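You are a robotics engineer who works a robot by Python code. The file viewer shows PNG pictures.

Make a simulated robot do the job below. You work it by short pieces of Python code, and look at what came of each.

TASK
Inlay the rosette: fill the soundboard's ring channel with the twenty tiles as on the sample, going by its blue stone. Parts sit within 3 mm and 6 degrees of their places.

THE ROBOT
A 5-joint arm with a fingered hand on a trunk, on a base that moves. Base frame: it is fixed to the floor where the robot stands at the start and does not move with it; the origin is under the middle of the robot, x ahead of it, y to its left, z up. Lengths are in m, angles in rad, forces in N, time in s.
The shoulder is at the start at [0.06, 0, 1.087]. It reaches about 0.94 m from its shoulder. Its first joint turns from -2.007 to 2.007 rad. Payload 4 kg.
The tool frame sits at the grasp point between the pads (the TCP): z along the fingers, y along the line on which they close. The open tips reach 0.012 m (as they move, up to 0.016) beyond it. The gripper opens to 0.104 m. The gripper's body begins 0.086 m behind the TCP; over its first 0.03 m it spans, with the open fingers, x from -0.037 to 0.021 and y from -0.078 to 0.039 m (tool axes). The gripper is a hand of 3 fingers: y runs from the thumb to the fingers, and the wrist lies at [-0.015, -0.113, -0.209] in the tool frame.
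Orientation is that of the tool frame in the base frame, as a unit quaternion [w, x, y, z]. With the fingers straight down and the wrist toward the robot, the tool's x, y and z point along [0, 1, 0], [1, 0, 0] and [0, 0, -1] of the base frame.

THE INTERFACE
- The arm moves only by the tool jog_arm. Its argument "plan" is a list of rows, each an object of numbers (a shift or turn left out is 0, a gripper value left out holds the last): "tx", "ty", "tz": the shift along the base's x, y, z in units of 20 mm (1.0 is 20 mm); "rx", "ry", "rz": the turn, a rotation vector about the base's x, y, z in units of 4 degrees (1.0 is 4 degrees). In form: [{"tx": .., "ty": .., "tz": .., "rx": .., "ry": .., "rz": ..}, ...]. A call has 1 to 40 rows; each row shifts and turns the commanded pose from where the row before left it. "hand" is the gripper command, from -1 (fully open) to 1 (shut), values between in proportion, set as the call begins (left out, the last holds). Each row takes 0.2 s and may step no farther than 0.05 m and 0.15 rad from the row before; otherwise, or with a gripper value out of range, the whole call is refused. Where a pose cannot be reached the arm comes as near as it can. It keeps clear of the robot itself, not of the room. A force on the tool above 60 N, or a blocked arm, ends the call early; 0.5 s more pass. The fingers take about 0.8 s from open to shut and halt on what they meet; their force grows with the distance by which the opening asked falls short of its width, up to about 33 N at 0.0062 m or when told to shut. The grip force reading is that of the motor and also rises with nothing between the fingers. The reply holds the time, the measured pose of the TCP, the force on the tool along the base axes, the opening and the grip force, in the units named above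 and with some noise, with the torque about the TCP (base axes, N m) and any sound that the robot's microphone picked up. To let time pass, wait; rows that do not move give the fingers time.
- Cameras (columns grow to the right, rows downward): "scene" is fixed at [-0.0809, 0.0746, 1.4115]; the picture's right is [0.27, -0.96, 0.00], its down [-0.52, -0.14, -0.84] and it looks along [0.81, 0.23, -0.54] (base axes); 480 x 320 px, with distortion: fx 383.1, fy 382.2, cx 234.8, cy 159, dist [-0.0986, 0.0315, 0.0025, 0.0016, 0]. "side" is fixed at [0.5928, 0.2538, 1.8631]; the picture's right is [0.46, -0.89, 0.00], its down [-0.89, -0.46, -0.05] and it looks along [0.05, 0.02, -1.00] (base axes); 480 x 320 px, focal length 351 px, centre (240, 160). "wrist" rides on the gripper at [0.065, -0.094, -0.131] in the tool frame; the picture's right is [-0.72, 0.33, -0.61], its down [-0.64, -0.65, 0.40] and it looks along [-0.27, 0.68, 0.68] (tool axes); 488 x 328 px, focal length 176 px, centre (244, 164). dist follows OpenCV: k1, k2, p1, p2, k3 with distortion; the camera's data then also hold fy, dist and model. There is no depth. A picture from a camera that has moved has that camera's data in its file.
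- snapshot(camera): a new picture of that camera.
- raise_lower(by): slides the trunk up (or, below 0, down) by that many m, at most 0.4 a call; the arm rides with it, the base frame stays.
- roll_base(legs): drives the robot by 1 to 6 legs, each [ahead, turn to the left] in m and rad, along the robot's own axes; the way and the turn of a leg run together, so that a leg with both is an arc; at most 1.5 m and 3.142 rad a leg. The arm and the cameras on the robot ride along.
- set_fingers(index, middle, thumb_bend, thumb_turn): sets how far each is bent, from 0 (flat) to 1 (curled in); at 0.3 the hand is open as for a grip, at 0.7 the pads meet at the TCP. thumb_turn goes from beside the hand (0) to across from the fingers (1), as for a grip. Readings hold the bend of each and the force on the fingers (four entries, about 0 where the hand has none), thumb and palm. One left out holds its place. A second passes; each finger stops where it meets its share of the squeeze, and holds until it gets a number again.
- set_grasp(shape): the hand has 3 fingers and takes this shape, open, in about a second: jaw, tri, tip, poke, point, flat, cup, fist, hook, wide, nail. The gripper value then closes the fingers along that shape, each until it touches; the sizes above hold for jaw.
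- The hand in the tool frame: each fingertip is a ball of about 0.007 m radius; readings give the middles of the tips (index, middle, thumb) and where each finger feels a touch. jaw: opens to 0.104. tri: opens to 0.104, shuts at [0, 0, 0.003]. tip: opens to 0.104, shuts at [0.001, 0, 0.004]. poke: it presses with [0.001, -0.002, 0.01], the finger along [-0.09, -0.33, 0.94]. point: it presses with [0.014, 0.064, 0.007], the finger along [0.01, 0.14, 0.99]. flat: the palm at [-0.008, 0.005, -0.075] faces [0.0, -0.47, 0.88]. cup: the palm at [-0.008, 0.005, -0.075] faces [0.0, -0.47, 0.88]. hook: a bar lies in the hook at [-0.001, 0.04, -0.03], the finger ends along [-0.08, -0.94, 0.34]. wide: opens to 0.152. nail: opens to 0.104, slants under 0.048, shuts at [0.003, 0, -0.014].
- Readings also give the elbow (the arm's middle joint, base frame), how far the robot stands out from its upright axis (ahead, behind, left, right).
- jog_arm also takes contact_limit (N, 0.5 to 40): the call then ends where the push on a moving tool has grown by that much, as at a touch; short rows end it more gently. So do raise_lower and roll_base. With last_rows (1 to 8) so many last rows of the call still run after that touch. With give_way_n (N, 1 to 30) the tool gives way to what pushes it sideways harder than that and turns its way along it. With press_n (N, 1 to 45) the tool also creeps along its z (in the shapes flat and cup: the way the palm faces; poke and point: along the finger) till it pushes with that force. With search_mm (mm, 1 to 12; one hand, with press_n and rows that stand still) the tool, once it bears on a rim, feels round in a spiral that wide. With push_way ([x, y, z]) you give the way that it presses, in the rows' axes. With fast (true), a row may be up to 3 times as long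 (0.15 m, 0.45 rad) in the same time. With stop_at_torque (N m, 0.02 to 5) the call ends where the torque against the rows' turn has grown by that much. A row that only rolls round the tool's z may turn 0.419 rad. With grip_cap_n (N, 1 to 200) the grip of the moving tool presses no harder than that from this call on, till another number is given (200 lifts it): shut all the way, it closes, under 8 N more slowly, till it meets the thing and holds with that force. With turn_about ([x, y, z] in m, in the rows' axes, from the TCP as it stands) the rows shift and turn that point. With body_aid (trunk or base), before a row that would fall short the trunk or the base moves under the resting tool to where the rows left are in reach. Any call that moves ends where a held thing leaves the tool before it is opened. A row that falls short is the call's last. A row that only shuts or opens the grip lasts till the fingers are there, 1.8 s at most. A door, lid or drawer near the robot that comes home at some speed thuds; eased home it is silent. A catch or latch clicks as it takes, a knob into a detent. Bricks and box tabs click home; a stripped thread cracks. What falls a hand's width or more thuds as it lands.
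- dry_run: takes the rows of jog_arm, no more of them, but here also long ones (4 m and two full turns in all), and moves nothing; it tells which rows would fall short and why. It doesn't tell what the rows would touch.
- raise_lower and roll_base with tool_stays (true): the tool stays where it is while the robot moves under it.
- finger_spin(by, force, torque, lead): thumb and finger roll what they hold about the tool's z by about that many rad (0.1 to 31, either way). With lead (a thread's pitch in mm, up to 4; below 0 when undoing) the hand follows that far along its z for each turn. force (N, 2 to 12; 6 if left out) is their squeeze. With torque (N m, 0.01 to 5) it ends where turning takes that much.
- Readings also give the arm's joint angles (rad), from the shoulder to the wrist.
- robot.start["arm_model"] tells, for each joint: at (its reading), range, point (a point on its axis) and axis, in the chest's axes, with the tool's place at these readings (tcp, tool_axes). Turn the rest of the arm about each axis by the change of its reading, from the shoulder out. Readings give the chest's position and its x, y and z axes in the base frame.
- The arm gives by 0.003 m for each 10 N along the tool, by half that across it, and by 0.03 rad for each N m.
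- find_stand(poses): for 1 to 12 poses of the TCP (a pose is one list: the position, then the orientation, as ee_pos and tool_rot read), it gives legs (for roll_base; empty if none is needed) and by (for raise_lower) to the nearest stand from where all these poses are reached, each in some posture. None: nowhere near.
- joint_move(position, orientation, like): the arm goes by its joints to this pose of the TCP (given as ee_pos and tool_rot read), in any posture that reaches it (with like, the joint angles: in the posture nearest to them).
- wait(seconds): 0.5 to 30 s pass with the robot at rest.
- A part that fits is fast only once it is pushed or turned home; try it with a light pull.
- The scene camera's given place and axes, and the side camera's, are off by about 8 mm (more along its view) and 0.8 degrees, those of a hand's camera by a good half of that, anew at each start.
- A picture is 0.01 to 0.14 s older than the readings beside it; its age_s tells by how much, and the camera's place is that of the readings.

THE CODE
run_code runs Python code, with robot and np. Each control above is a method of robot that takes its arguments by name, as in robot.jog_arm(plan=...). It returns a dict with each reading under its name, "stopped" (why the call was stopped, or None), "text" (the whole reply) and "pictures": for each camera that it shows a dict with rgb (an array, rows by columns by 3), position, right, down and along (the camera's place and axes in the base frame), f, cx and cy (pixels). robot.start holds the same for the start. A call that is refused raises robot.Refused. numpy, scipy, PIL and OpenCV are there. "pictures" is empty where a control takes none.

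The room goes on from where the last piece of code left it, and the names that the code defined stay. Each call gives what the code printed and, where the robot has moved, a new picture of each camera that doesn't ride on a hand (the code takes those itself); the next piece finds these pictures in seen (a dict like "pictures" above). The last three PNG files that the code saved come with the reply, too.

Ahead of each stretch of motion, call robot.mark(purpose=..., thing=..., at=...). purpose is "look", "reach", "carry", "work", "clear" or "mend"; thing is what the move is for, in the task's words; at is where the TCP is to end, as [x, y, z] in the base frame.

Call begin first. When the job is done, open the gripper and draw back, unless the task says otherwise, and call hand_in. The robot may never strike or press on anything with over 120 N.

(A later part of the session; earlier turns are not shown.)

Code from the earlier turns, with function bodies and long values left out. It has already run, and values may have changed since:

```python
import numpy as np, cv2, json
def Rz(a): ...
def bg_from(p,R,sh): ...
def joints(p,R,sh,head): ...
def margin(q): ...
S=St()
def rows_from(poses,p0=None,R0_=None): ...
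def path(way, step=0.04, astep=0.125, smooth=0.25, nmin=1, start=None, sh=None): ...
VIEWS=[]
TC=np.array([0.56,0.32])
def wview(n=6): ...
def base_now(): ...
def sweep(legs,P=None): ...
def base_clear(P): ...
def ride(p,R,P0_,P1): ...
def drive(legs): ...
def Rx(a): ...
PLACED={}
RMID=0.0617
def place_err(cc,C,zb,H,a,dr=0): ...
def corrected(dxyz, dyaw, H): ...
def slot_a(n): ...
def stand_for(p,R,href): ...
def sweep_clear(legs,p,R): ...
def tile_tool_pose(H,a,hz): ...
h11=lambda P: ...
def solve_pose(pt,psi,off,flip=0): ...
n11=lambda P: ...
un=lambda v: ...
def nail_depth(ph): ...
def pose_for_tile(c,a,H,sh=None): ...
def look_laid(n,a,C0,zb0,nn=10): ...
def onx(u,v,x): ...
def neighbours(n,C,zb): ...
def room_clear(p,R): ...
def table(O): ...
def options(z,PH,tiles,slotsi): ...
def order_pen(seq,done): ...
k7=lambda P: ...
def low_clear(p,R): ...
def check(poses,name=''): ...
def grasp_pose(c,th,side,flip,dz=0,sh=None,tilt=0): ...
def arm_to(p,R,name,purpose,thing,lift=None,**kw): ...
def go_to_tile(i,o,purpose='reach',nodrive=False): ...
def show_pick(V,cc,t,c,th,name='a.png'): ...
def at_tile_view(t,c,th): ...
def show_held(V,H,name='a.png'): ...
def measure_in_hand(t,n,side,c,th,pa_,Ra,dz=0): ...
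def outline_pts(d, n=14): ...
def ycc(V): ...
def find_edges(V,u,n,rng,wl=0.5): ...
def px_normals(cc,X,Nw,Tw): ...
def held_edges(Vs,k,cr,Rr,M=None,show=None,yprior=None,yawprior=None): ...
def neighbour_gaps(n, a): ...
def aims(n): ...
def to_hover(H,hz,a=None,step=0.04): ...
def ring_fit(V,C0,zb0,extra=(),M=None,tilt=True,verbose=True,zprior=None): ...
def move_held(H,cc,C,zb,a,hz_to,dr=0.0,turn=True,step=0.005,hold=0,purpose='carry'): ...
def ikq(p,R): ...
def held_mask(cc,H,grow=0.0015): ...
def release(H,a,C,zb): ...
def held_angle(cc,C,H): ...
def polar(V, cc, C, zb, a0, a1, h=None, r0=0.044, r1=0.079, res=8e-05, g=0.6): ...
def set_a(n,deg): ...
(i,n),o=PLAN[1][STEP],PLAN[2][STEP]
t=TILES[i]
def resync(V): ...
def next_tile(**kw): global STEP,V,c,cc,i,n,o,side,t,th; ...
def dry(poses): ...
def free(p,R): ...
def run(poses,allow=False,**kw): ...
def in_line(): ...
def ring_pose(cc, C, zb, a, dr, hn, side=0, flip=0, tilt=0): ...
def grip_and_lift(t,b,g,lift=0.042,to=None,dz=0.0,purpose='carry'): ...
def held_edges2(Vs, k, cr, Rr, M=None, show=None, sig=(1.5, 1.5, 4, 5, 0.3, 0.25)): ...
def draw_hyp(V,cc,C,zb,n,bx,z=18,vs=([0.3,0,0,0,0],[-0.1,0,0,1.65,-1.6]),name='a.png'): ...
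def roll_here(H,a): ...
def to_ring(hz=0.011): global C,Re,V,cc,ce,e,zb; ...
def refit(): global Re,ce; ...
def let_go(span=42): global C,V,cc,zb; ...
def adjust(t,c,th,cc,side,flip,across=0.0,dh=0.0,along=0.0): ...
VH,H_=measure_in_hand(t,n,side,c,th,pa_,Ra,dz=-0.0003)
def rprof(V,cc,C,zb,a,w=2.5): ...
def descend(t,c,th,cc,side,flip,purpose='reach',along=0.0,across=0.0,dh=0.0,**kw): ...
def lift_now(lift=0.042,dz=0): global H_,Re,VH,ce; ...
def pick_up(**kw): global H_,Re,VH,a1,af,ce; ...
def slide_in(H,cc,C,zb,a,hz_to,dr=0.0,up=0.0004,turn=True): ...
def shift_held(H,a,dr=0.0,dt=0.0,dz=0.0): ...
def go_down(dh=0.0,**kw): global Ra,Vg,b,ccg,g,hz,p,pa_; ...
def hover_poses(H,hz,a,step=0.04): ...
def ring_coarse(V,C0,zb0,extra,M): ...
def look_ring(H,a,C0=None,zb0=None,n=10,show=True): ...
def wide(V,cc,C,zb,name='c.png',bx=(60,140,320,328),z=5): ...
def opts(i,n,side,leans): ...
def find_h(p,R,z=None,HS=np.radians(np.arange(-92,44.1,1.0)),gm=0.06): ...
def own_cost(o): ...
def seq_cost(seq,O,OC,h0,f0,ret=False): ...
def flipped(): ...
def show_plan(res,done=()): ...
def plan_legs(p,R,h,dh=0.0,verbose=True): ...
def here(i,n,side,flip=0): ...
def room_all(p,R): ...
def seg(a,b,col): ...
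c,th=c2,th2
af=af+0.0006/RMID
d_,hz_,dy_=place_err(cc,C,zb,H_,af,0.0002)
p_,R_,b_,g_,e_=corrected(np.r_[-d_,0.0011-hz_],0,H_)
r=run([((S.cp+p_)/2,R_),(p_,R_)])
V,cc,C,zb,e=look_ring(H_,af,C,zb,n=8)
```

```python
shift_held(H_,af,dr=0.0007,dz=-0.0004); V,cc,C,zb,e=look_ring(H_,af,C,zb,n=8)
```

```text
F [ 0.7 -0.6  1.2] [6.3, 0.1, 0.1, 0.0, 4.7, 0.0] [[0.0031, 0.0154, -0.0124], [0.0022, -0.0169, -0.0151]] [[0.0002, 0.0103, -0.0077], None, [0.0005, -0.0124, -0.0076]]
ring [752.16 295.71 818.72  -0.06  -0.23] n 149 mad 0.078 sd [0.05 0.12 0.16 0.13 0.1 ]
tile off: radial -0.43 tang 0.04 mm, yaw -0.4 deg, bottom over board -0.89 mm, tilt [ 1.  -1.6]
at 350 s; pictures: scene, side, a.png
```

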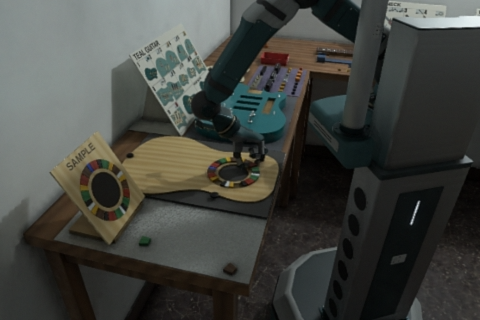

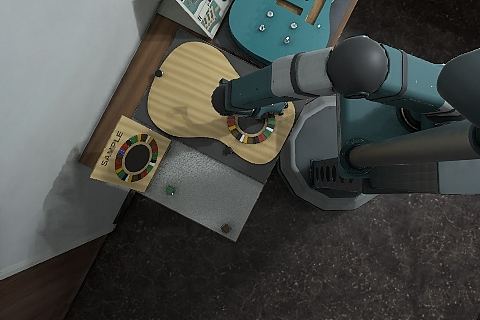

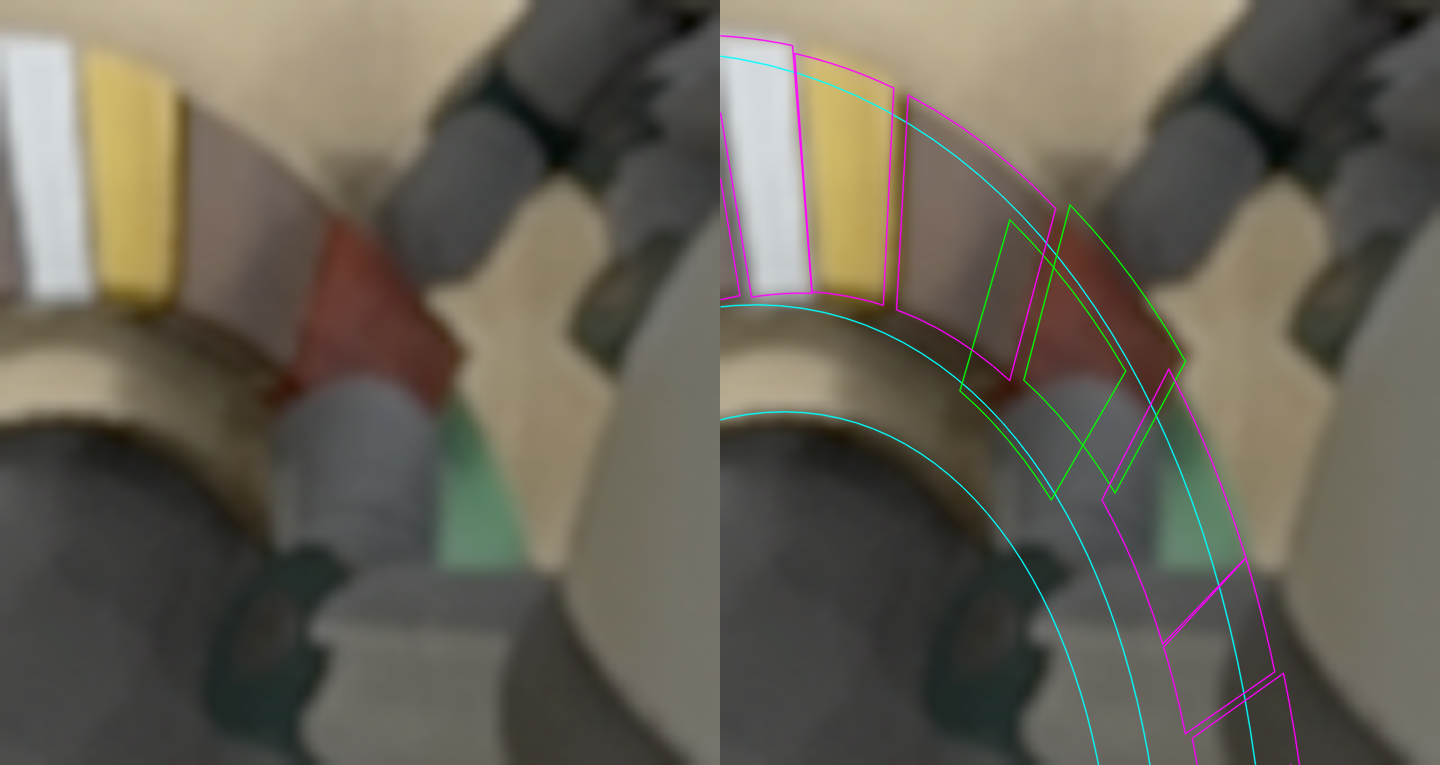

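```python
let_go(span=50)
```

```text
opened [-0.2 -0.7 -0.2] [0.0, 0.1, 0.1, 0.1, 0.1, 0.0]
ring [752.12 295.7  818.73  -0.06  -0.23] n 151 mad 0.087 sd [0.05 0.12 0.18 0.13 0.11]
laid at -45.5 (nominal -44.9)
at 352 s; pictures: scene, side, a.png, b.png
```

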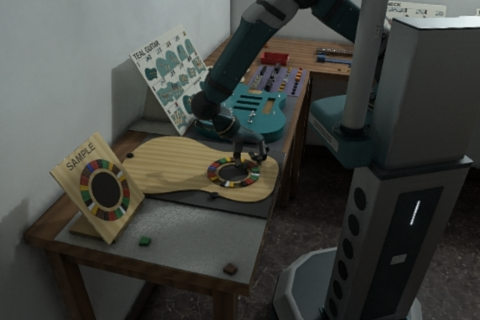

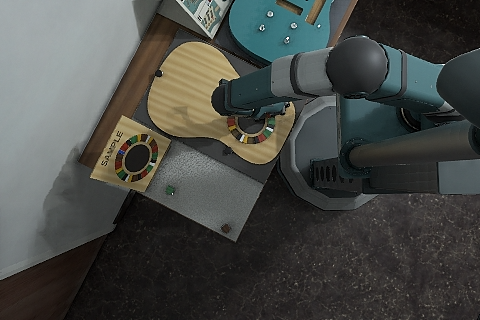

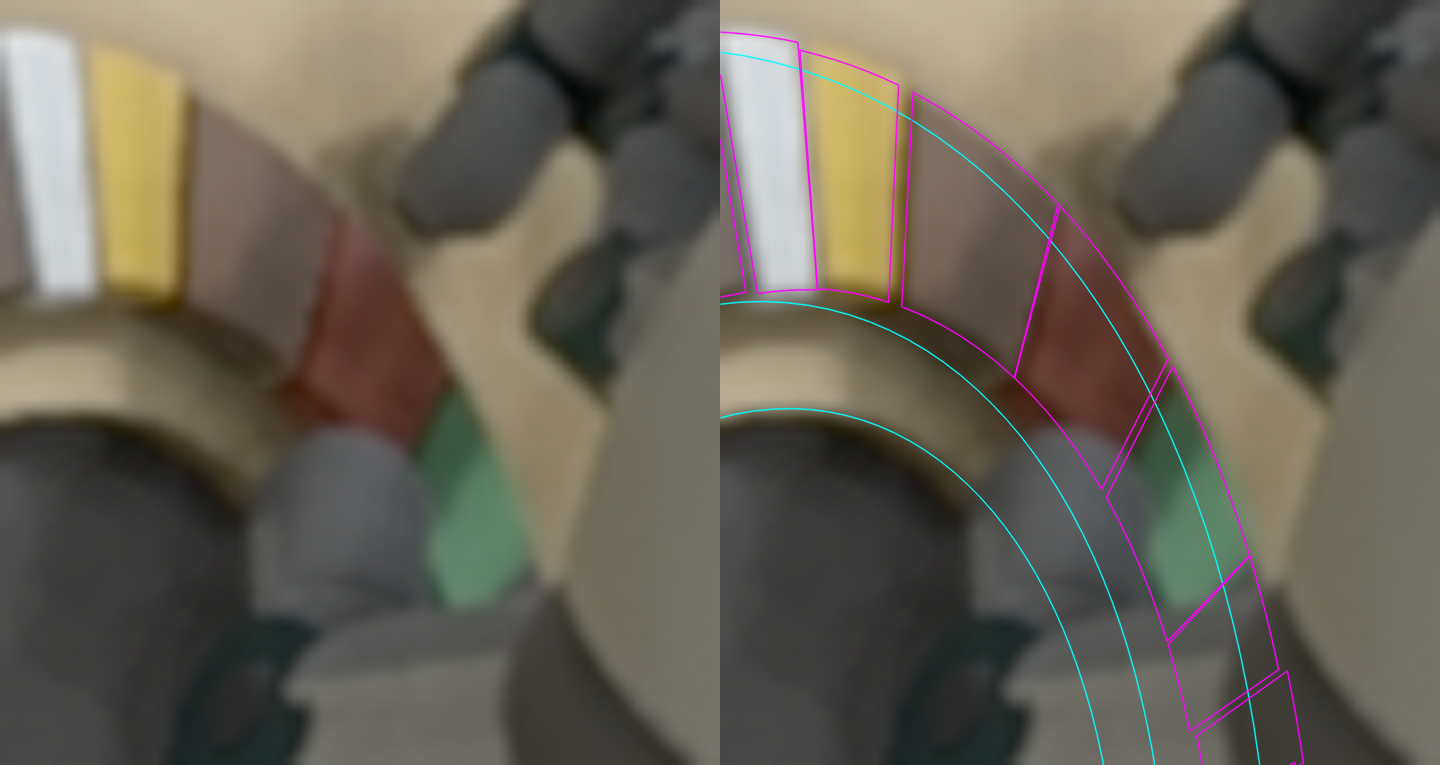

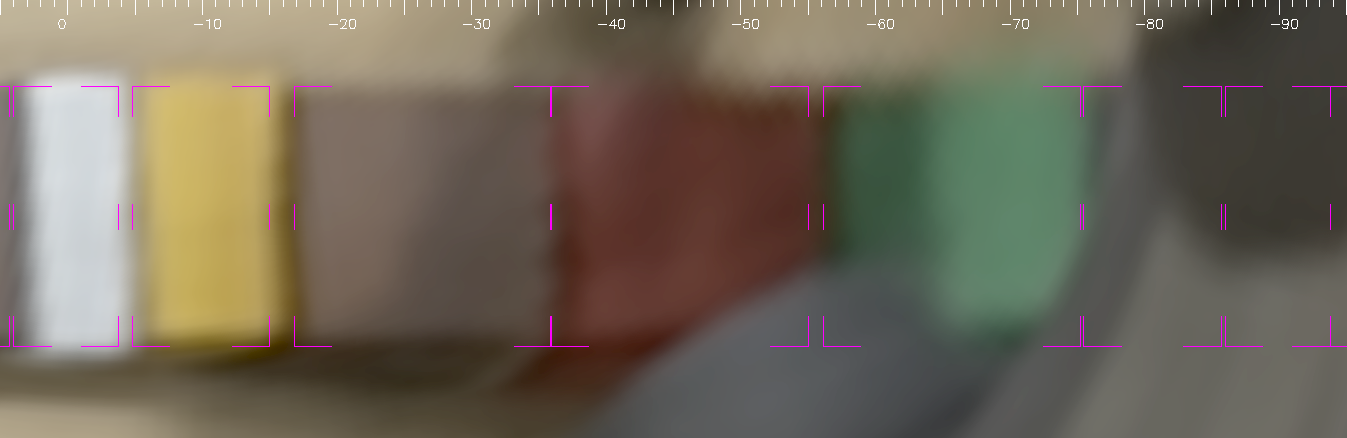

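```python
set_a(7,-46.0); opts(16,13,1,(-12,-15,-18)); opts(16,13,0,(-24,-18,-12,-6,0,6,12,18,24))
next_tile()
```

```text
-12 [(-51.2, 1, 1)] room 0.189 low 0.016 -> [(-78.3, 0, 0)] room 0.173 low 0.026
-15 [(-53.4, 1, 0)] room 0.192 low 0.015 -> [(-83.0, 0, 0)] room 0.174 low 0.025
-18 [(-55.5, 1, 0)] room 0.195 low 0.014 -> [(-87.4, 0, 0)] room 0.171 low 0.024
-24 [] room 0.208 low 0.012 -> [] room 0.049 low 0.022
-18 [] room 0.211 low 0.014 -> [] room 0.053 low 0.024
-12 [] room 0.213 low 0.016 -> [] room 0.058 low 0.026
-6 [] room 0.216 low 0.017 -> [] room 0.063 low 0.027
0 [] room 0.219 low 0.017 -> [] room 0.069 low 0.027
6 [] room 0.222 low 0.017 -> [] room 0.075 low 0.027
12 [] room 0.224 low 0.016 -> [] room 0.076 low 0.026
18 [] room 0.226 low 0.015 -> [] room 0.085 low 0.025
24 [] room 0.227 low 0.013 -> [] room 0.093 low 0.023
tile 16 B slot 13 [-53. -83. -15.] [ 1.  1. -0.  0.  0.] h now 38.1
legs [[-0.844, -1.265]] end [ 0.1185 -0.007 ] -44.0 radius 0.549 clear 0.031 margin 0.24 cost 0.6
pre-drive pose [0.7776 0.2522 0.8432] hand clearance 0.084
reach rows 2 room 0.069 low 0.046 joint margin 0.24
drove: off by mm [-3.4 36.3] deg -4.9 stopped None
mat: shift [ 5.26 -0.36  0.17] turn [-0.12  0.12 -0.  ] ncc 0.80 n 14377
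tile moved [-0.5 -0.   0. ] 1.2 arm off [ 6.3  0.8 -0.4]
h -56.8
at 357 s; pictures: scene, side, a.png
```

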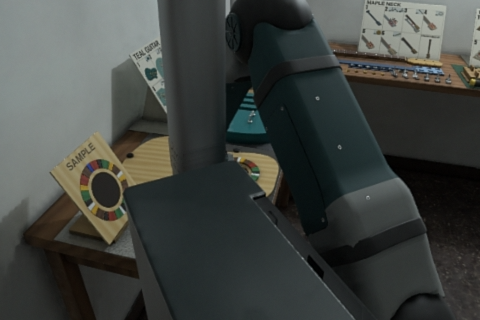

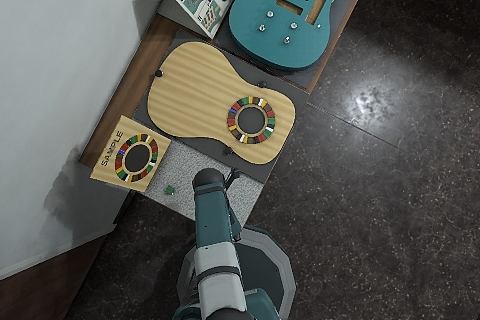

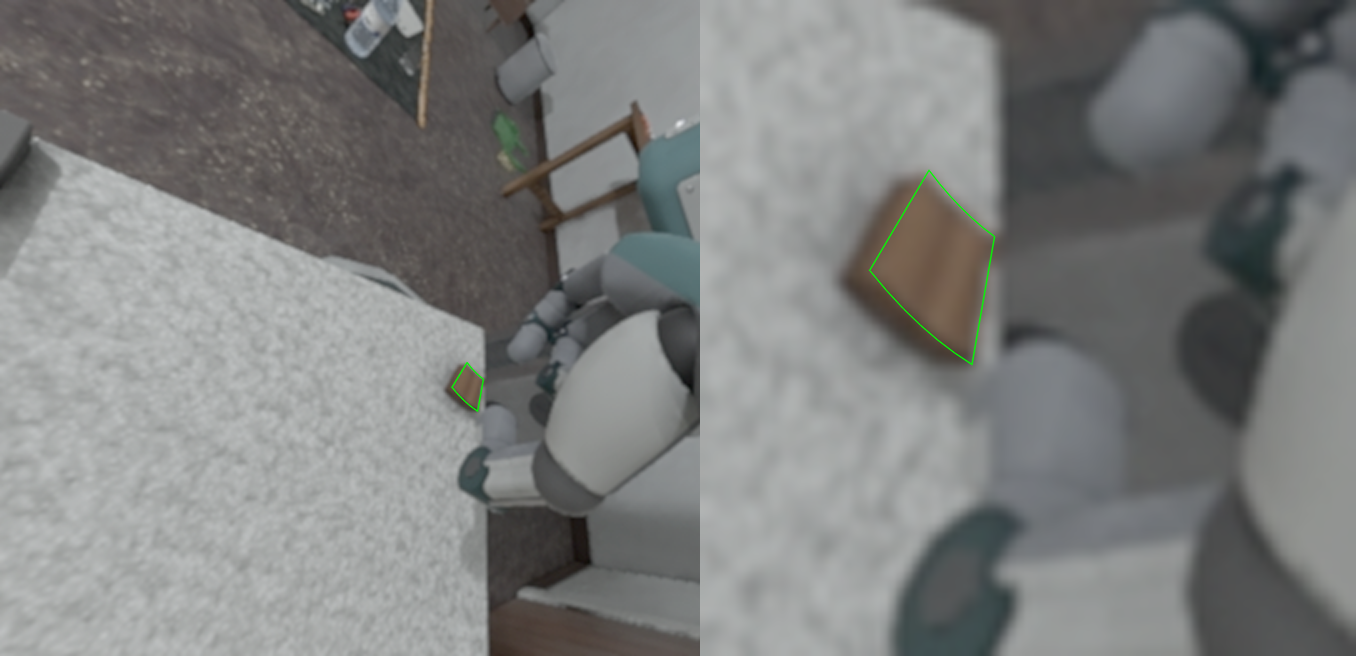

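```python
print(base_now(),np.degrees(base_now()[2]),base_clear(base_now()),np.linalg.norm(base_now()[:2]-TC))
p_,R_,b_,g_,ph_=grasp_pose(c,th,1,1); q=joints(p_,R_,S.sh,S.head); print('lean',np.degrees(ph_),q.round(2),margin(q),room_clear(p_,R_),low_clear(p_,R_), S.cp-p_)
opts(16,13,1,(np.degrees(ph_),))
H__=dict(cr=R_.T@(c-p_),Rr=R_.T@Rz(th),n=13,side=1)
p2,R2,c2=tile_tool_pose(H__,slot_a(13),0); h_,fl_,turn_=stand_for(p2,R2,o[1]); legs_,E_,cst_=plan_legs(p2,R2,h_,np.radians(20)*turn_); print(np.degrees(h_))
```

```text
[ 0.1152  0.0293 -0.8533] -48.89222621829995 0.030155204931782476 0.5313694853865811
lean -20.119541098750148 [-1.55  0.83  1.77  1.26  2.59] 0.24150213890336136 0.1960340151105477 0.013772427905607287 [0.0158 0.0086 0.0418]
-20.119541098750148 [(-56.9, 1, 0)] room 0.197 low 0.014 -> [(-90.4, 0, 0)] room 0.166 low 0.024
legs [[-0.32, -0.73]] end [0.007  0.3235] -90.7 radius 0.553 clear 0.030 margin 0.19 cost 0.1
-90.36517351940374
at 357 s; pictures: none, as the robot has not moved
```

```python
Rr_=H_['Rr']
for ro in (0,-10): print(ro,(Rr_@Rx(np.radians(ro)))[:,2].round(3))
print({k:(round(np.degrees(v.get('lean',np.nan)),0)) for k,v in PLACED.items()}, list(PLACED[19].keys()))
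print(len(VIEWS), list(VIEWS[-1].keys()))
```

```text
0 [-0.256  0.014 -0.967]
-10 [-0.084  0.018 -0.996]
{2: np.float64(nan), 5: np.float64(nan), 10: np.float64(nan), 3: np.float64(nan), 11: np.float64(nan), 6: np.float64(nan), 4: np.float64(nan), 15: np.float64(nan), 14: np.float64(nan), 1: np.float64(nan), 19: np.float64(nan), 9: np.float64(nan), 12: np.float64(nan), 0: np.float64(nan), 18: np.float64(nan), 17: np.float64(nan), 8: np.float64(nan), 7: np.float64(nan)} ['xy', 'th', 'a', 'i']
191 ['position', 'right', 'down', 'along', 'f', 'cx', 'cy', 'age_s', 'rgb', 'f32', 'sd', 'tp', 'tR', 'tips', 't', 'q', 'ee', 'cp', 'fk', 'Y']
at 357 s; pictures: none, as the robot has not moved
```

```python
last=None
for k,v in enumerate(VIEWS):
    try:
        tips=np.array(v['tips']); sep=tips[0,1]-tips[2,1]; R_=v['tR']; lean=np.degrees(np.arcsin(R_[2,0]))
        if sep<0.036:
            print(k,'t %.0f'%v['t'],'lean %.0f'%lean,'sep %.1f'%(sep*1e3),'mid %.1f'%((tips[0,1]+tips[2,1])*500),np.round(v['tp'],3)) if (last is None or not last) else None
        last=sep<0.036
    except Exception as ex: pass
```

```text
5 t 19 lean 3 sep 33.0 mid -0.4 [0.516 0.22  0.816]
16 t 40 lean -12 sep 18.1 mid -0.5 [0.569 0.428 0.867]
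20 t 50 lean 12 sep 32.2 mid -1.3 [0.481 0.329 0.86 ]
26 t 62 lean 8 sep 33.4 mid -2.9 [0.808 0.274 0.812]
33 t 75 lean 13 sep 31.6 mid -1.4 [0.557 0.209 0.843]
41 t 91 lean 12 sep 31.5 mid -0.4 [0.48  0.277 0.841]
52 t 107 lean 1 sep 31.3 mid -0.4 [0.534 0.369 0.843]
61 t 122 lean 22 sep 31.7 mid -1.2 [0.524 0.272 0.842]
73 t 142 lean 0 sep 32.3 mid -1.0 [0.438 0.261 0.844]
83 t 159 lean 18 sep 31.8 mid -0.7 [0.457 0.459 0.832]
91 t 170 lean 10 sep 32.3 mid -0.6 [0.567 0.361 0.802]
101 t 183 lean 3 sep 31.6 mid -1.4 [0.566 0.325 0.803]
110 t 202 lean -6 sep 31.4 mid -1.1 [0.52  0.395 0.843]
120 t 217 lean 15 sep 31.2 mid -1.5 [0.494 0.379 0.851]
130 t 238 lean 10 sep 32.6 mid -0.8 [0.471 0.213 0.852]
138 t 256 lean -16 sep 32.2 mid -2.0 [0.576 0.268 0.844]
148 t 269 lean -17 sep 31.7 mid -1.3 [0.528 0.318 0.843]
156 t 290 lean -14 sep 32.4 mid -1.0 [0.516 0.434 0.842]
167 t 310 lean -13 sep 32.2 mid -1.0 [0.443 0.373 0.853]
172 t 317 lean -12 sep 30.7 mid -1.4 [0.445 0.377 0.851]
180 t 340 lean -15 sep 31.8 mid -1.0 [0.445 0.323 0.844]
at 357 s; pictures: none, as the robot has not moved
```

```python
go_down(dh=0.0005)
```

```text
down rows 5 room 0.195 low 0.013 joint margin 0.23
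at tile: lean -20.2 F [0.7 0.5 0.7] [0.0, 0.0, 0.0, 0.0, 0.0, 0.0] None
mat: shift [ 4.05  0.51 -0.41] turn [-0.04 -0.03 -0.1 ] ncc 0.76 n 11206
tile from pinch: along 0.5 across 0.4 mm, yaw 0.1; nails over mat 3.17 mm
at 358 s; pictures: scene, side, a.png
```

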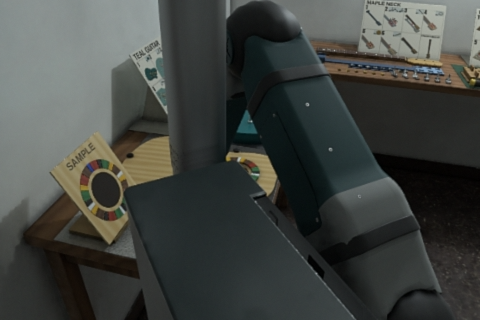

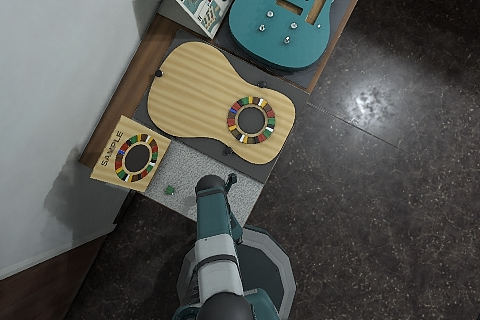

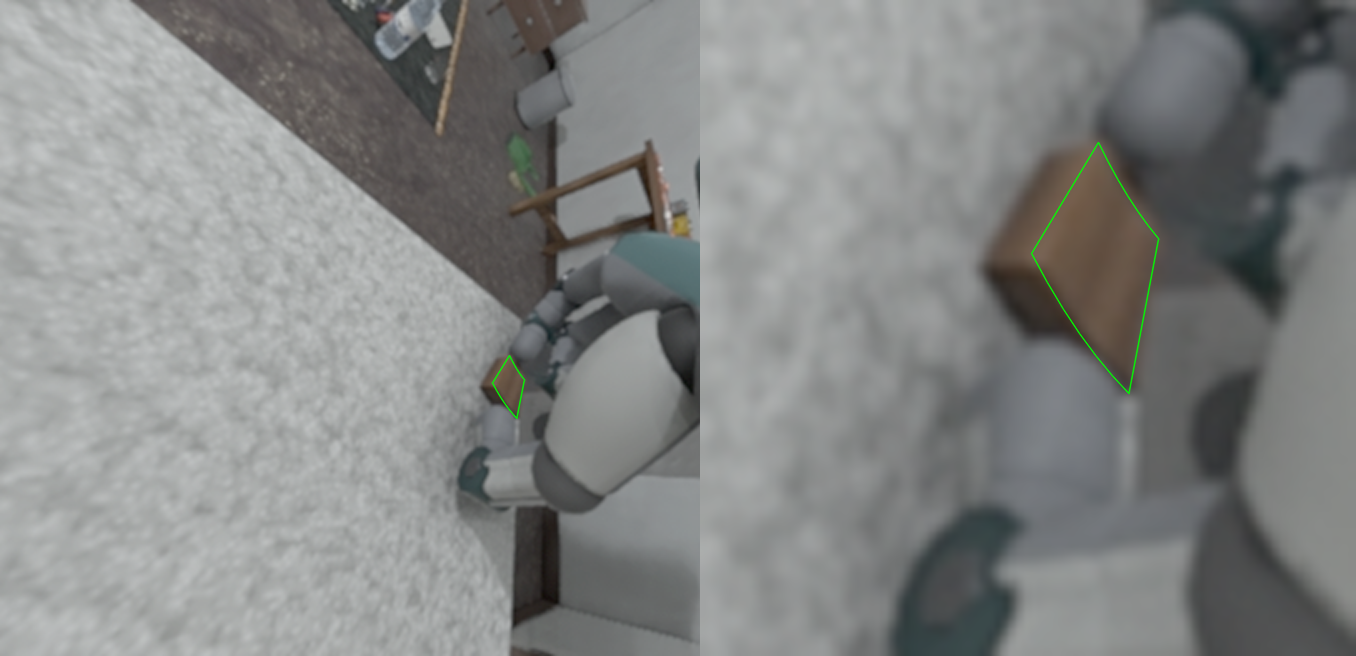

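```python
hz=0.0042; pick_up(lift=0.05)
p2,R2,c2=tile_tool_pose(H_,slot_a(13),0); h_,fl_,turn_=stand_for(p2,R2,o[1]); legs_,E_,cst_=plan_legs(p2,R2,h_,np.radians(20)*turn_); print(np.degrees(h_),sweep_clear(legs_,S.p,S.R), [ride(S.p,S.R,base_now(),Q)[0].round(3).tolist() for Q in sweep(legs_)[::3]])
```

```text
gripped: spacing 31.5 [5.3, 0.1, 0.0, 0.0, 6.4, 0.1] [[0.0029, 0.0146, -0.0137], [0.0016, -0.0169, -0.0153]] [[0.0002, 0.0102, -0.01], None, [0.0021, -0.0114, -0.0102]] [0.1 1.7 2.6]
lift rows 5 room 0.199 low 0.020 joint margin 0.23
lifted: spacing 31.4 [4.6, 0.0, 0.0, 0.0, 4.7, 0.0] [[0.0029, 0.0146, -0.0137], [0.0027, -0.0168, -0.0147]] [[0.0002, 0.0101, -0.0095], None, [0.0019, -0.0114, -0.01]]
in hand: before [-0.1  3.6 -9.3] fit [ 1.76  1.16 -9.99] yaw change 4.7 sd [0.15 0.09 0.08] yaw to pinch 4.8
edges2: n 27 c [  1.8    1.25 -10.04] yaw -3.5 roll 5.3 grow 0.07 px sd [0.56 0.51 1.53 5.72 0.38 0.46] rms 0.14
aims [-154.5 -154.5] [np.float64(1.9144810425042684), np.float64(1.9144810425042407)]
from here: roll -23.7 deg, margin 0.48 [-1.31  0.81  1.73 -0.03  0.11]
legs [[-0.349, -0.824], [0.0, 0.891]] end [0.0133 0.3525] -45.1 radius 0.548 clear 0.030 margin 0.90 cost 17.4
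-95.51695977868118 -0.05798509643247877 [[0.424, 0.219, 0.85], [0.41, 0.222, 0.85], [0.396, 0.227, 0.85], [0.383, 0.234, 0.85], [0.372, 0.244, 0.85], [0.363, 0.255, 0.85], [0.374, 0.318, 0.85], [0.375, 0.383, 0.85], [0.364, 0.446, 0.85], [0.341, 0.507, 0.85], [0.309, 0.563, 0.85]]
at 361 s; pictures: scene, side, b.png, a.png
```

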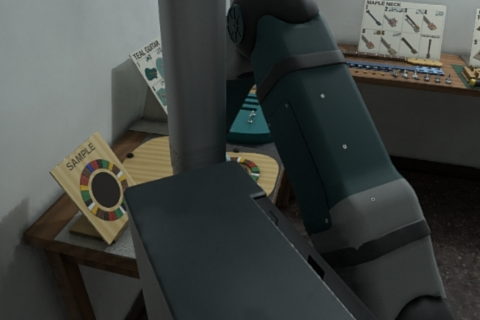

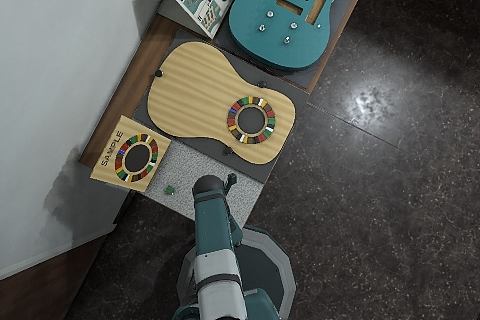

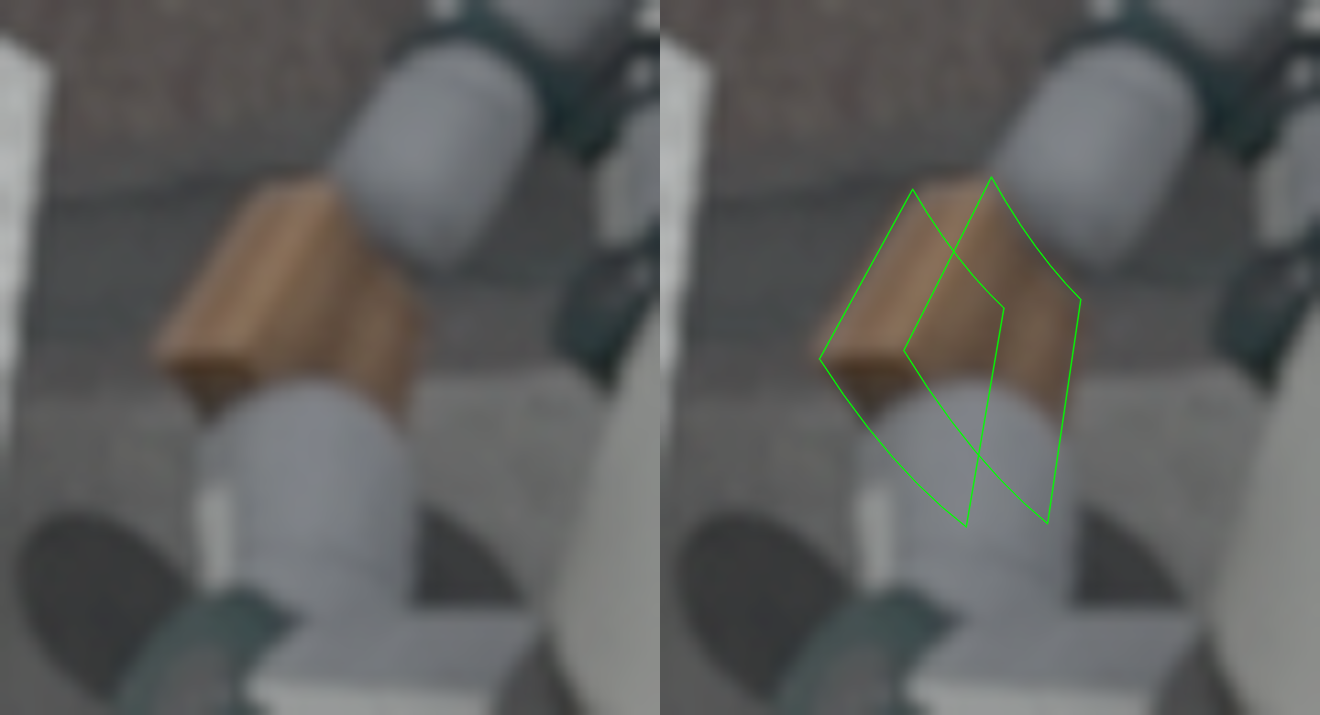

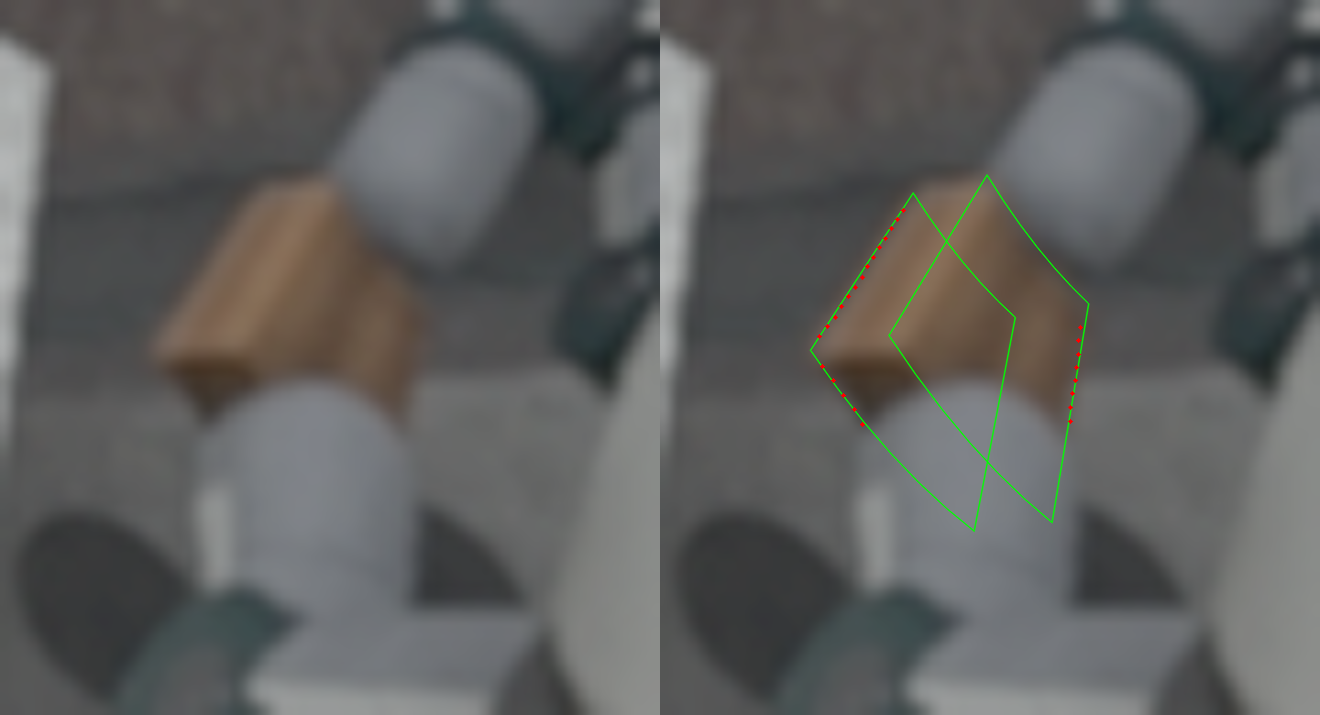

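```python
r=robot.wait(seconds=0.5); print(r['finger forces'],r['fingertips'][::2],r.get('touch'))
VH2=wview(10); ce2,Re2=held_edges2([VH2],t['k'],H_['cr'],H_['Rr'],show='a.png',sig=(1.5,1.2,4,3,0.3,0.25))
H_['cr']=np.array([0.0014,0.0015,-0.0097]); H_['Rr']=H_['Rr0']@Rz(np.radians(1.5))@Rx(np.radians(2.5)); resync(VH2)
p2,R2,c2=tile_tool_pose(H_,af,0); h_,fl_,turn_=stand_for(p2,R2,o[1]); legs_,E_,cst_=plan_legs(p2,R2,h_,np.radians(20)*turn_); print(np.degrees(h_))
p0_,R0__=ride(p2+[0,0,0.038],R2,E_,base_now()); print(p0_,sweep_clear(legs_,p0_,R0__),[ride(p0_,R0__,base_now(),Q)[0].round(3).tolist() for Q in sweep(legs_)[::3]], joints(p0_,R0__,S.sh,S.head), joints(S.cp,S.cR,S.sh,S.head))
print([round(base_clear(Q),3) for Q in sweep(legs_)])
```

```text
[4.7, 0.1, 0.1, 0.0, 4.7, 0.0] [[0.0029, 0.0146, -0.0137], [0.0027, -0.0168, -0.0147]] [[0.0, 0.0102, -0.0093], None, [0.0024, -0.0106, -0.01]]
edges2: n 27 c [  1.77   1.19 -10.04] yaw -4.1 roll 4.0 grow 0.20 px sd [0.56 0.52 1.55 6.2  0.38 0.53] rms 0.13
legs [[-0.295, -0.679]] end [0.0086 0.2979] -87.8 radius 0.552 clear 0.030 margin 0.21 cost 0.0
-87.70859570973434
[0.6733 0.4392 0.8509] 0.05907297179104401 [[0.673, 0.439, 0.851], [0.688, 0.407, 0.851], [0.698, 0.373, 0.851], [0.704, 0.337, 0.851], [0.705, 0.302, 0.851], [0.7, 0.266, 0.851]] [-1.5778  0.8766  1.4676  0.0813 -0.4731] [-1.5579  0.7064  1.8178  1.3405  2.5939]
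[np.float64(0.03), np.float64(0.034), np.float64(0.038), np.float64(0.043), np.float64(0.047), np.float64(0.052), np.float64(0.056), np.float64(0.061), np.float64(0.066), np.float64(0.071), np.float64(0.076), np.float64(0.08), np.float64(0.084), np.float64(0.087), np.float64(0.09), np.float64(0.09)]
at 362 s; pictures: scene, side, a.png
```

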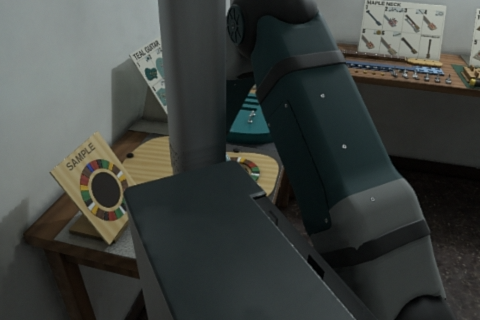

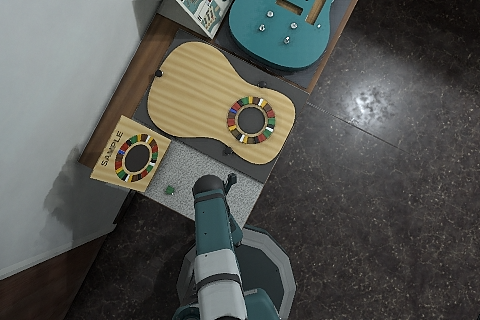

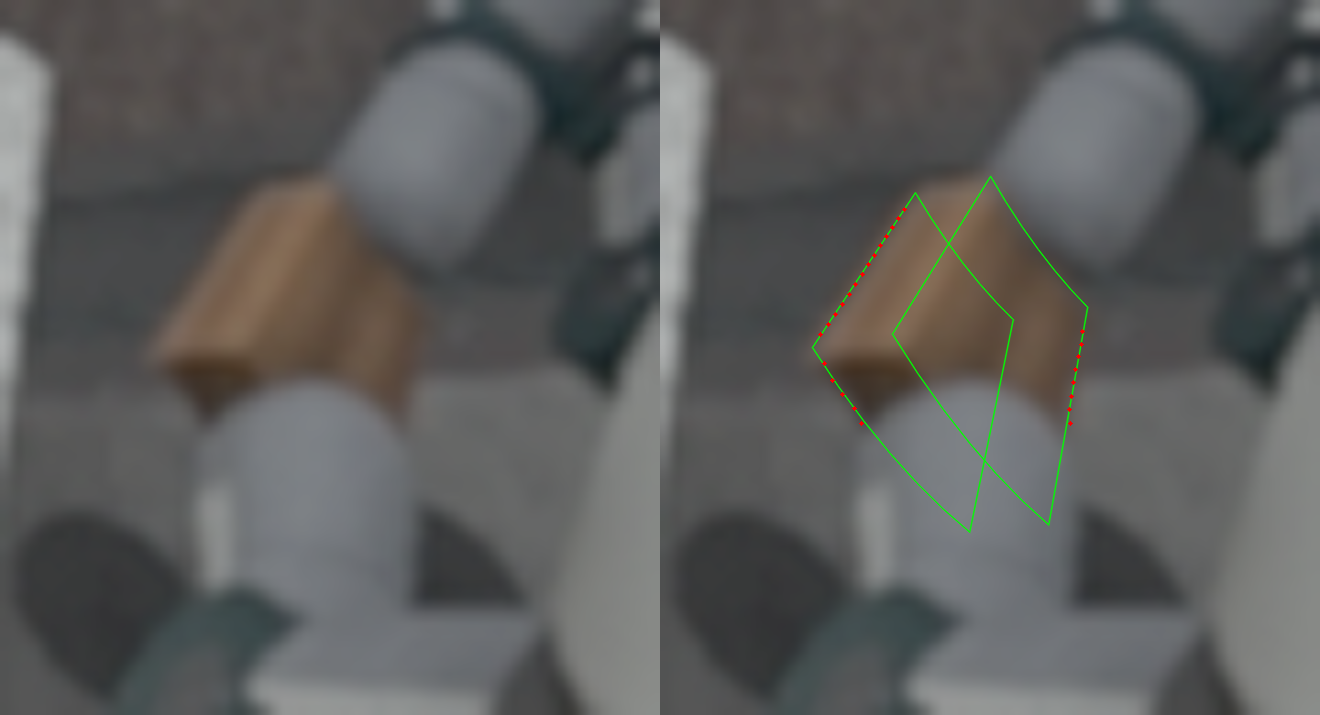

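```python
b_,g_,_=bg_from(p0_,R0__,S.sh); b0,g0,_=bg_from(S.cp,S.cR,S.sh); v_=S.cp[:2]-p0_[:2]
way=[(np.r_[S.cp[:2]-v_*.15,0.868],b0+(b_-b0)*.12,g0+(g_-g0)*.12),(np.r_[p0_[:2]+v_*.06,0.866],b0+(b_-b0)*.96,g0+(g_-g0)*.96),(p0_,b_,g_)]
poses=path(way,step=0.04,astep=0.135,smooth=0.3); check(poses,'carry'); assert min(room_clear(*x) for x in poses)>0.03
dr_=robot.dry_run(plan=rows_from(poses))['text']; print(dr_[:100]); assert 'every row' in dr_
robot.mark(purpose='carry',thing='brown tile',at=p0_.tolist()); r=run(poses); print(r['finger forces'],r['fingertips'][::2],r.get('touch')); assert min(r['finger forces'][0],r['finger forces'][4])>3.5
robot.mark(purpose='carry',thing='brown tile',at=(p2+[0,0,0.038]).tolist()); r=drive(legs_); print(r['finger forces'],r['fingertips'][::2],r.get('touch'))
VH2=wview(6); resync(VH2); to_ring(0.015)
```

```text
carry rows 27 room 0.059 low 0.059 joint margin 0.21
every row is in reach
fingertips at the last pose, as now bent (base frame): [[0.674, 0.455, 0.863],
[4.2, 0.1, 0.0, 0.0, 4.3, 0.0] [[0.0029, 0.0146, -0.0137], [0.0027, -0.0168, -0.0147]] [[-0.0012, 0.0094, -0.0083], None, [0.0002, -0.0114, -0.0083]]
drove: off by mm [-3.5 -2.4] deg 1.89 stopped None
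[4.2, 0.0, 0.0, 0.1, 4.3, 0.0] [[0.0029, 0.0146, -0.0137], [0.0027, -0.0168, -0.0147]] [[0.0004, 0.0095, -0.0082], None, [0.0003, -0.0108, -0.0081]]
tile roll -0.2 deg
carry rows 1 room 0.172 low 0.041 joint margin 0.24
[4.2, 0.0, 0.0, 0.1, 4.2, 0.0] [[0.0029, 0.0146, -0.0137], [0.0027, -0.0168, -0.0147]] [[-0.0009, 0.0098, -0.0079], None, [-0.0005, -0.0108, -0.0084]]
ring [758.3  296.56 817.59   0.03  -0.12] n 148 mad 0.087 sd [0.65 0.08 0.6  0.14 0.16]
tile off: radial 4.23 tang -1.00 mm, yaw -0.8 deg, bottom over board 13.81 mm, tilt [-1.1 -0.2]
edges2: n 26 c [ 1.28  0.01 -9.66] yaw -1.9 roll 9.9 grow -0.11 px sd [0.62 0.45 1.34 5.02 0.38 0.3 ] rms 0.21
at 371 s; pictures: scene, side, a.png, b.png
```

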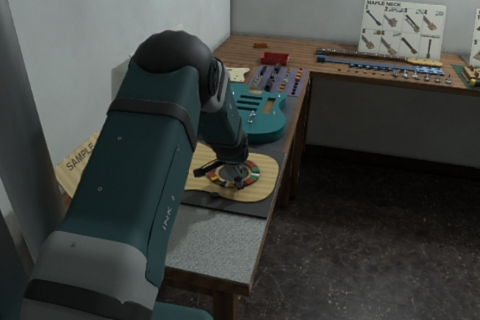

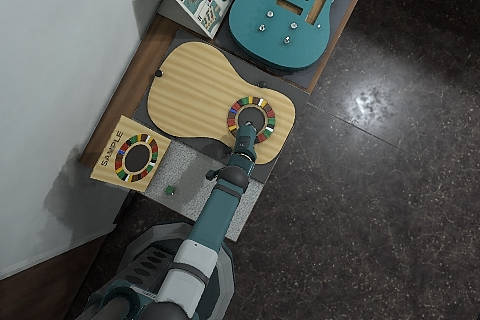

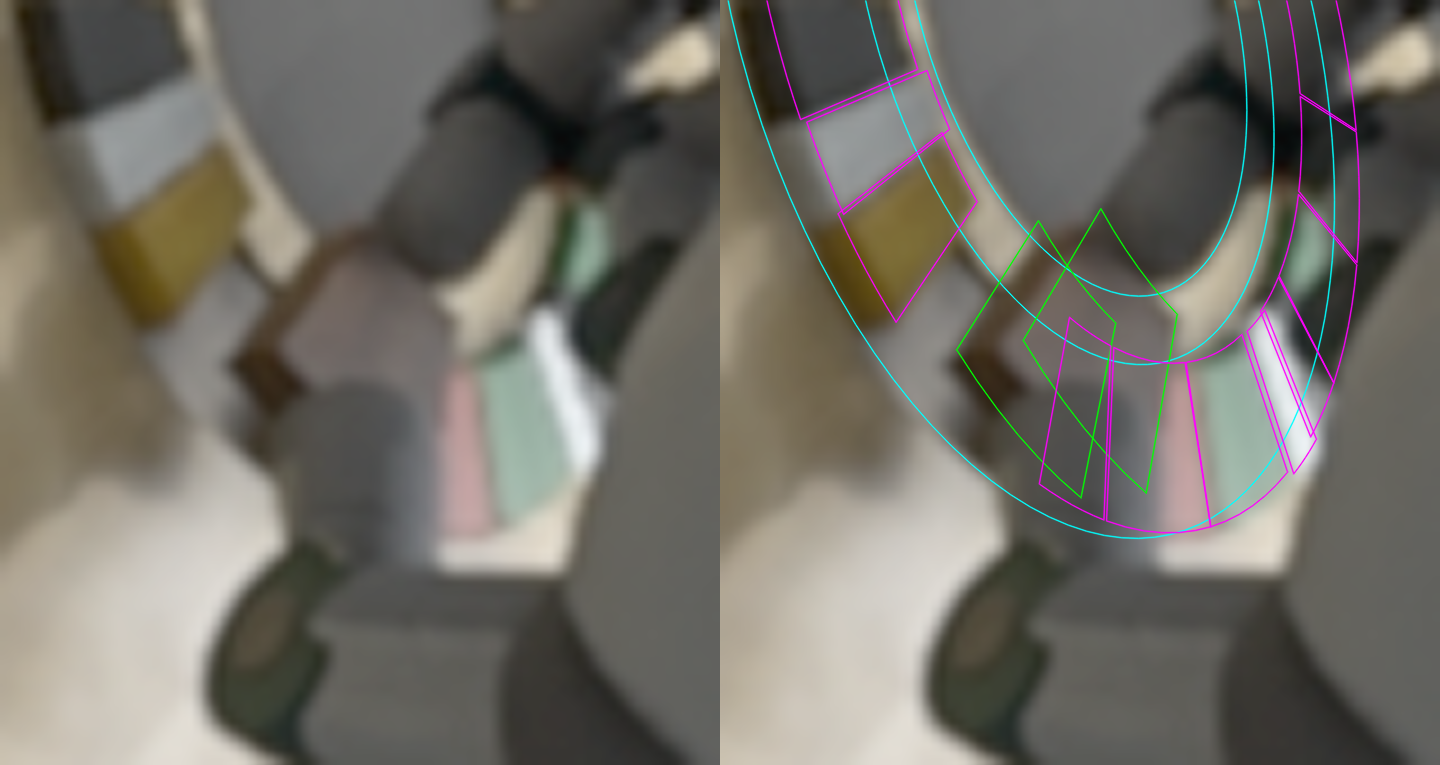

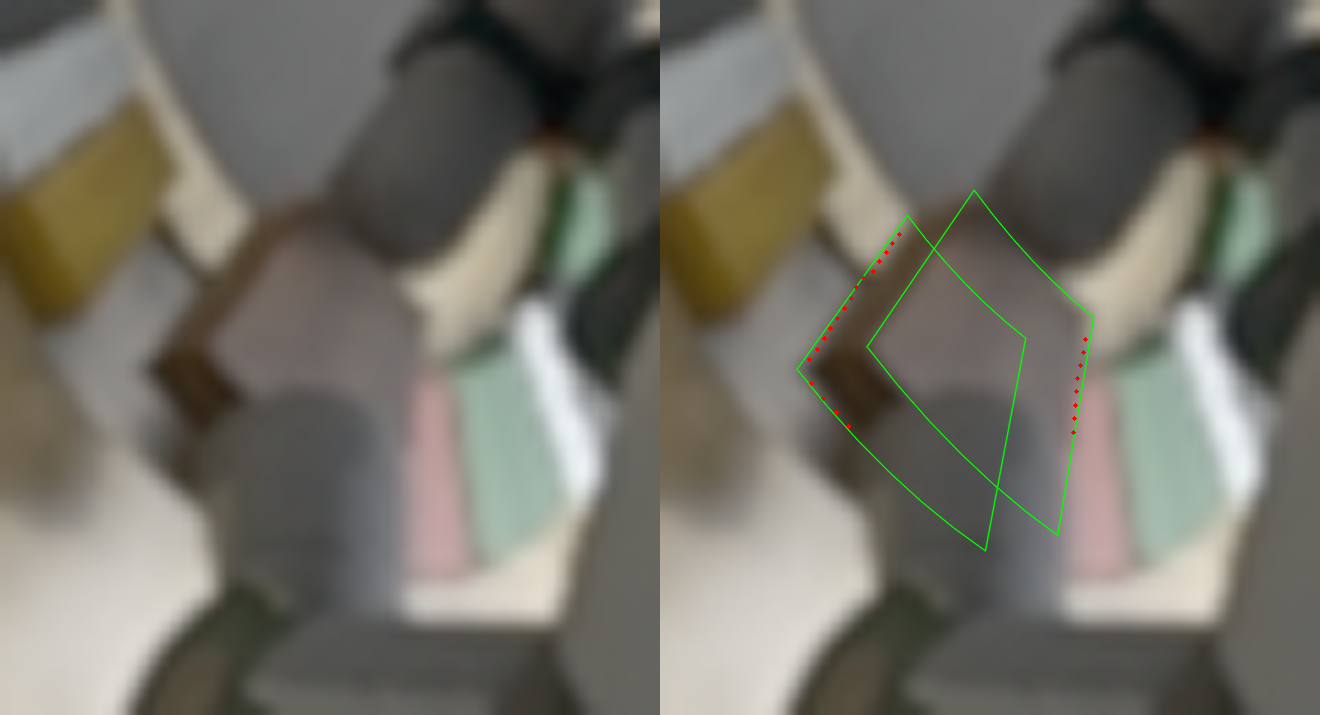

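```python
wide(V,cc,C,zb,name='c.png',bx=(170,60,330,260),z=6)
```

```text
at 371 s; pictures: c.png
```

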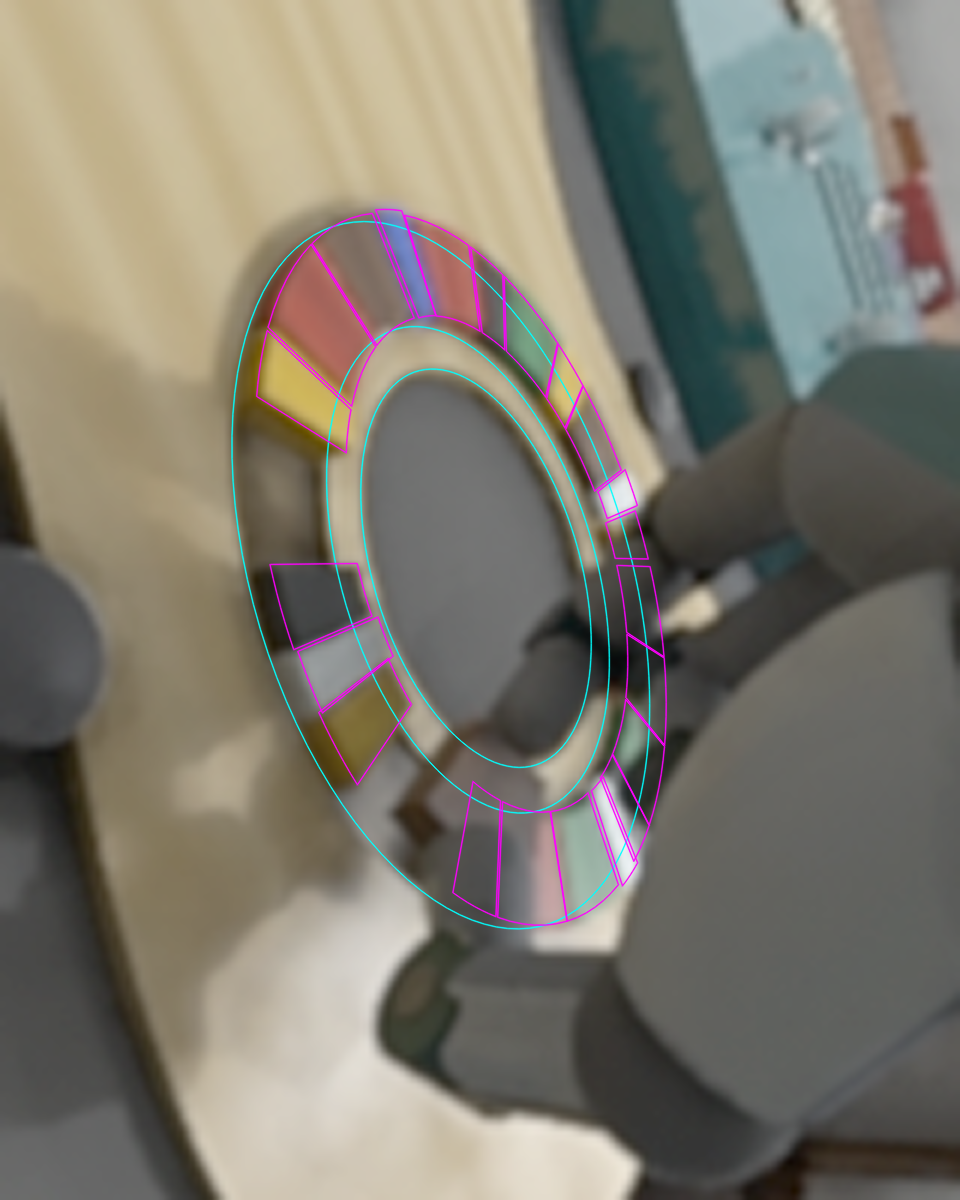

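```python
H_['cr']=np.array([0.0005,0.0012,-0.00815]); H_['Rr']=H_['Rr']@Rz(np.radians(-0.8))
move_held(H_,cc,C,zb,af,0.0032,dr=0.0018); V,cc,C,zb,e=look_ring(H_,af,C,zb,n=8); refit()
```

```text
tile off: radial 2.75 tang 0.30 mm, yaw -1.6 deg, bottom over board 12.58 mm, tilt [-1.1 -0.2]
moved 4 rows; F [ 0.2 -0.4  1.3] [4.8, 0.0, 0.0, 0.0, 5.2, 0.0] [[0.0029, 0.0146, -0.0137], [0.0012, -0.017, -0.015]] [[-0.0004, 0.0099, -0.0084], None, [-0.0002, -0.0115, -0.0086]]
ring [757.22 297.12 817.45  -0.06  -0.01] n 133 mad 0.099 sd [0.65 0.1  0.53 0.17 0.13]
tile off: radial 0.55 tang 0.58 mm, yaw 0.1 deg, bottom over board 4.36 mm, tilt [-1.2  1.3]
edges2: n 22 c [ 0.    1.88 -8.07] yaw 2.2 roll 3.1 grow 1.02 px sd [2.23 0.49 1.71 6.27 0.4  0.56] rms 0.31
at 372 s; pictures: scene, side, a.png, b.png
```

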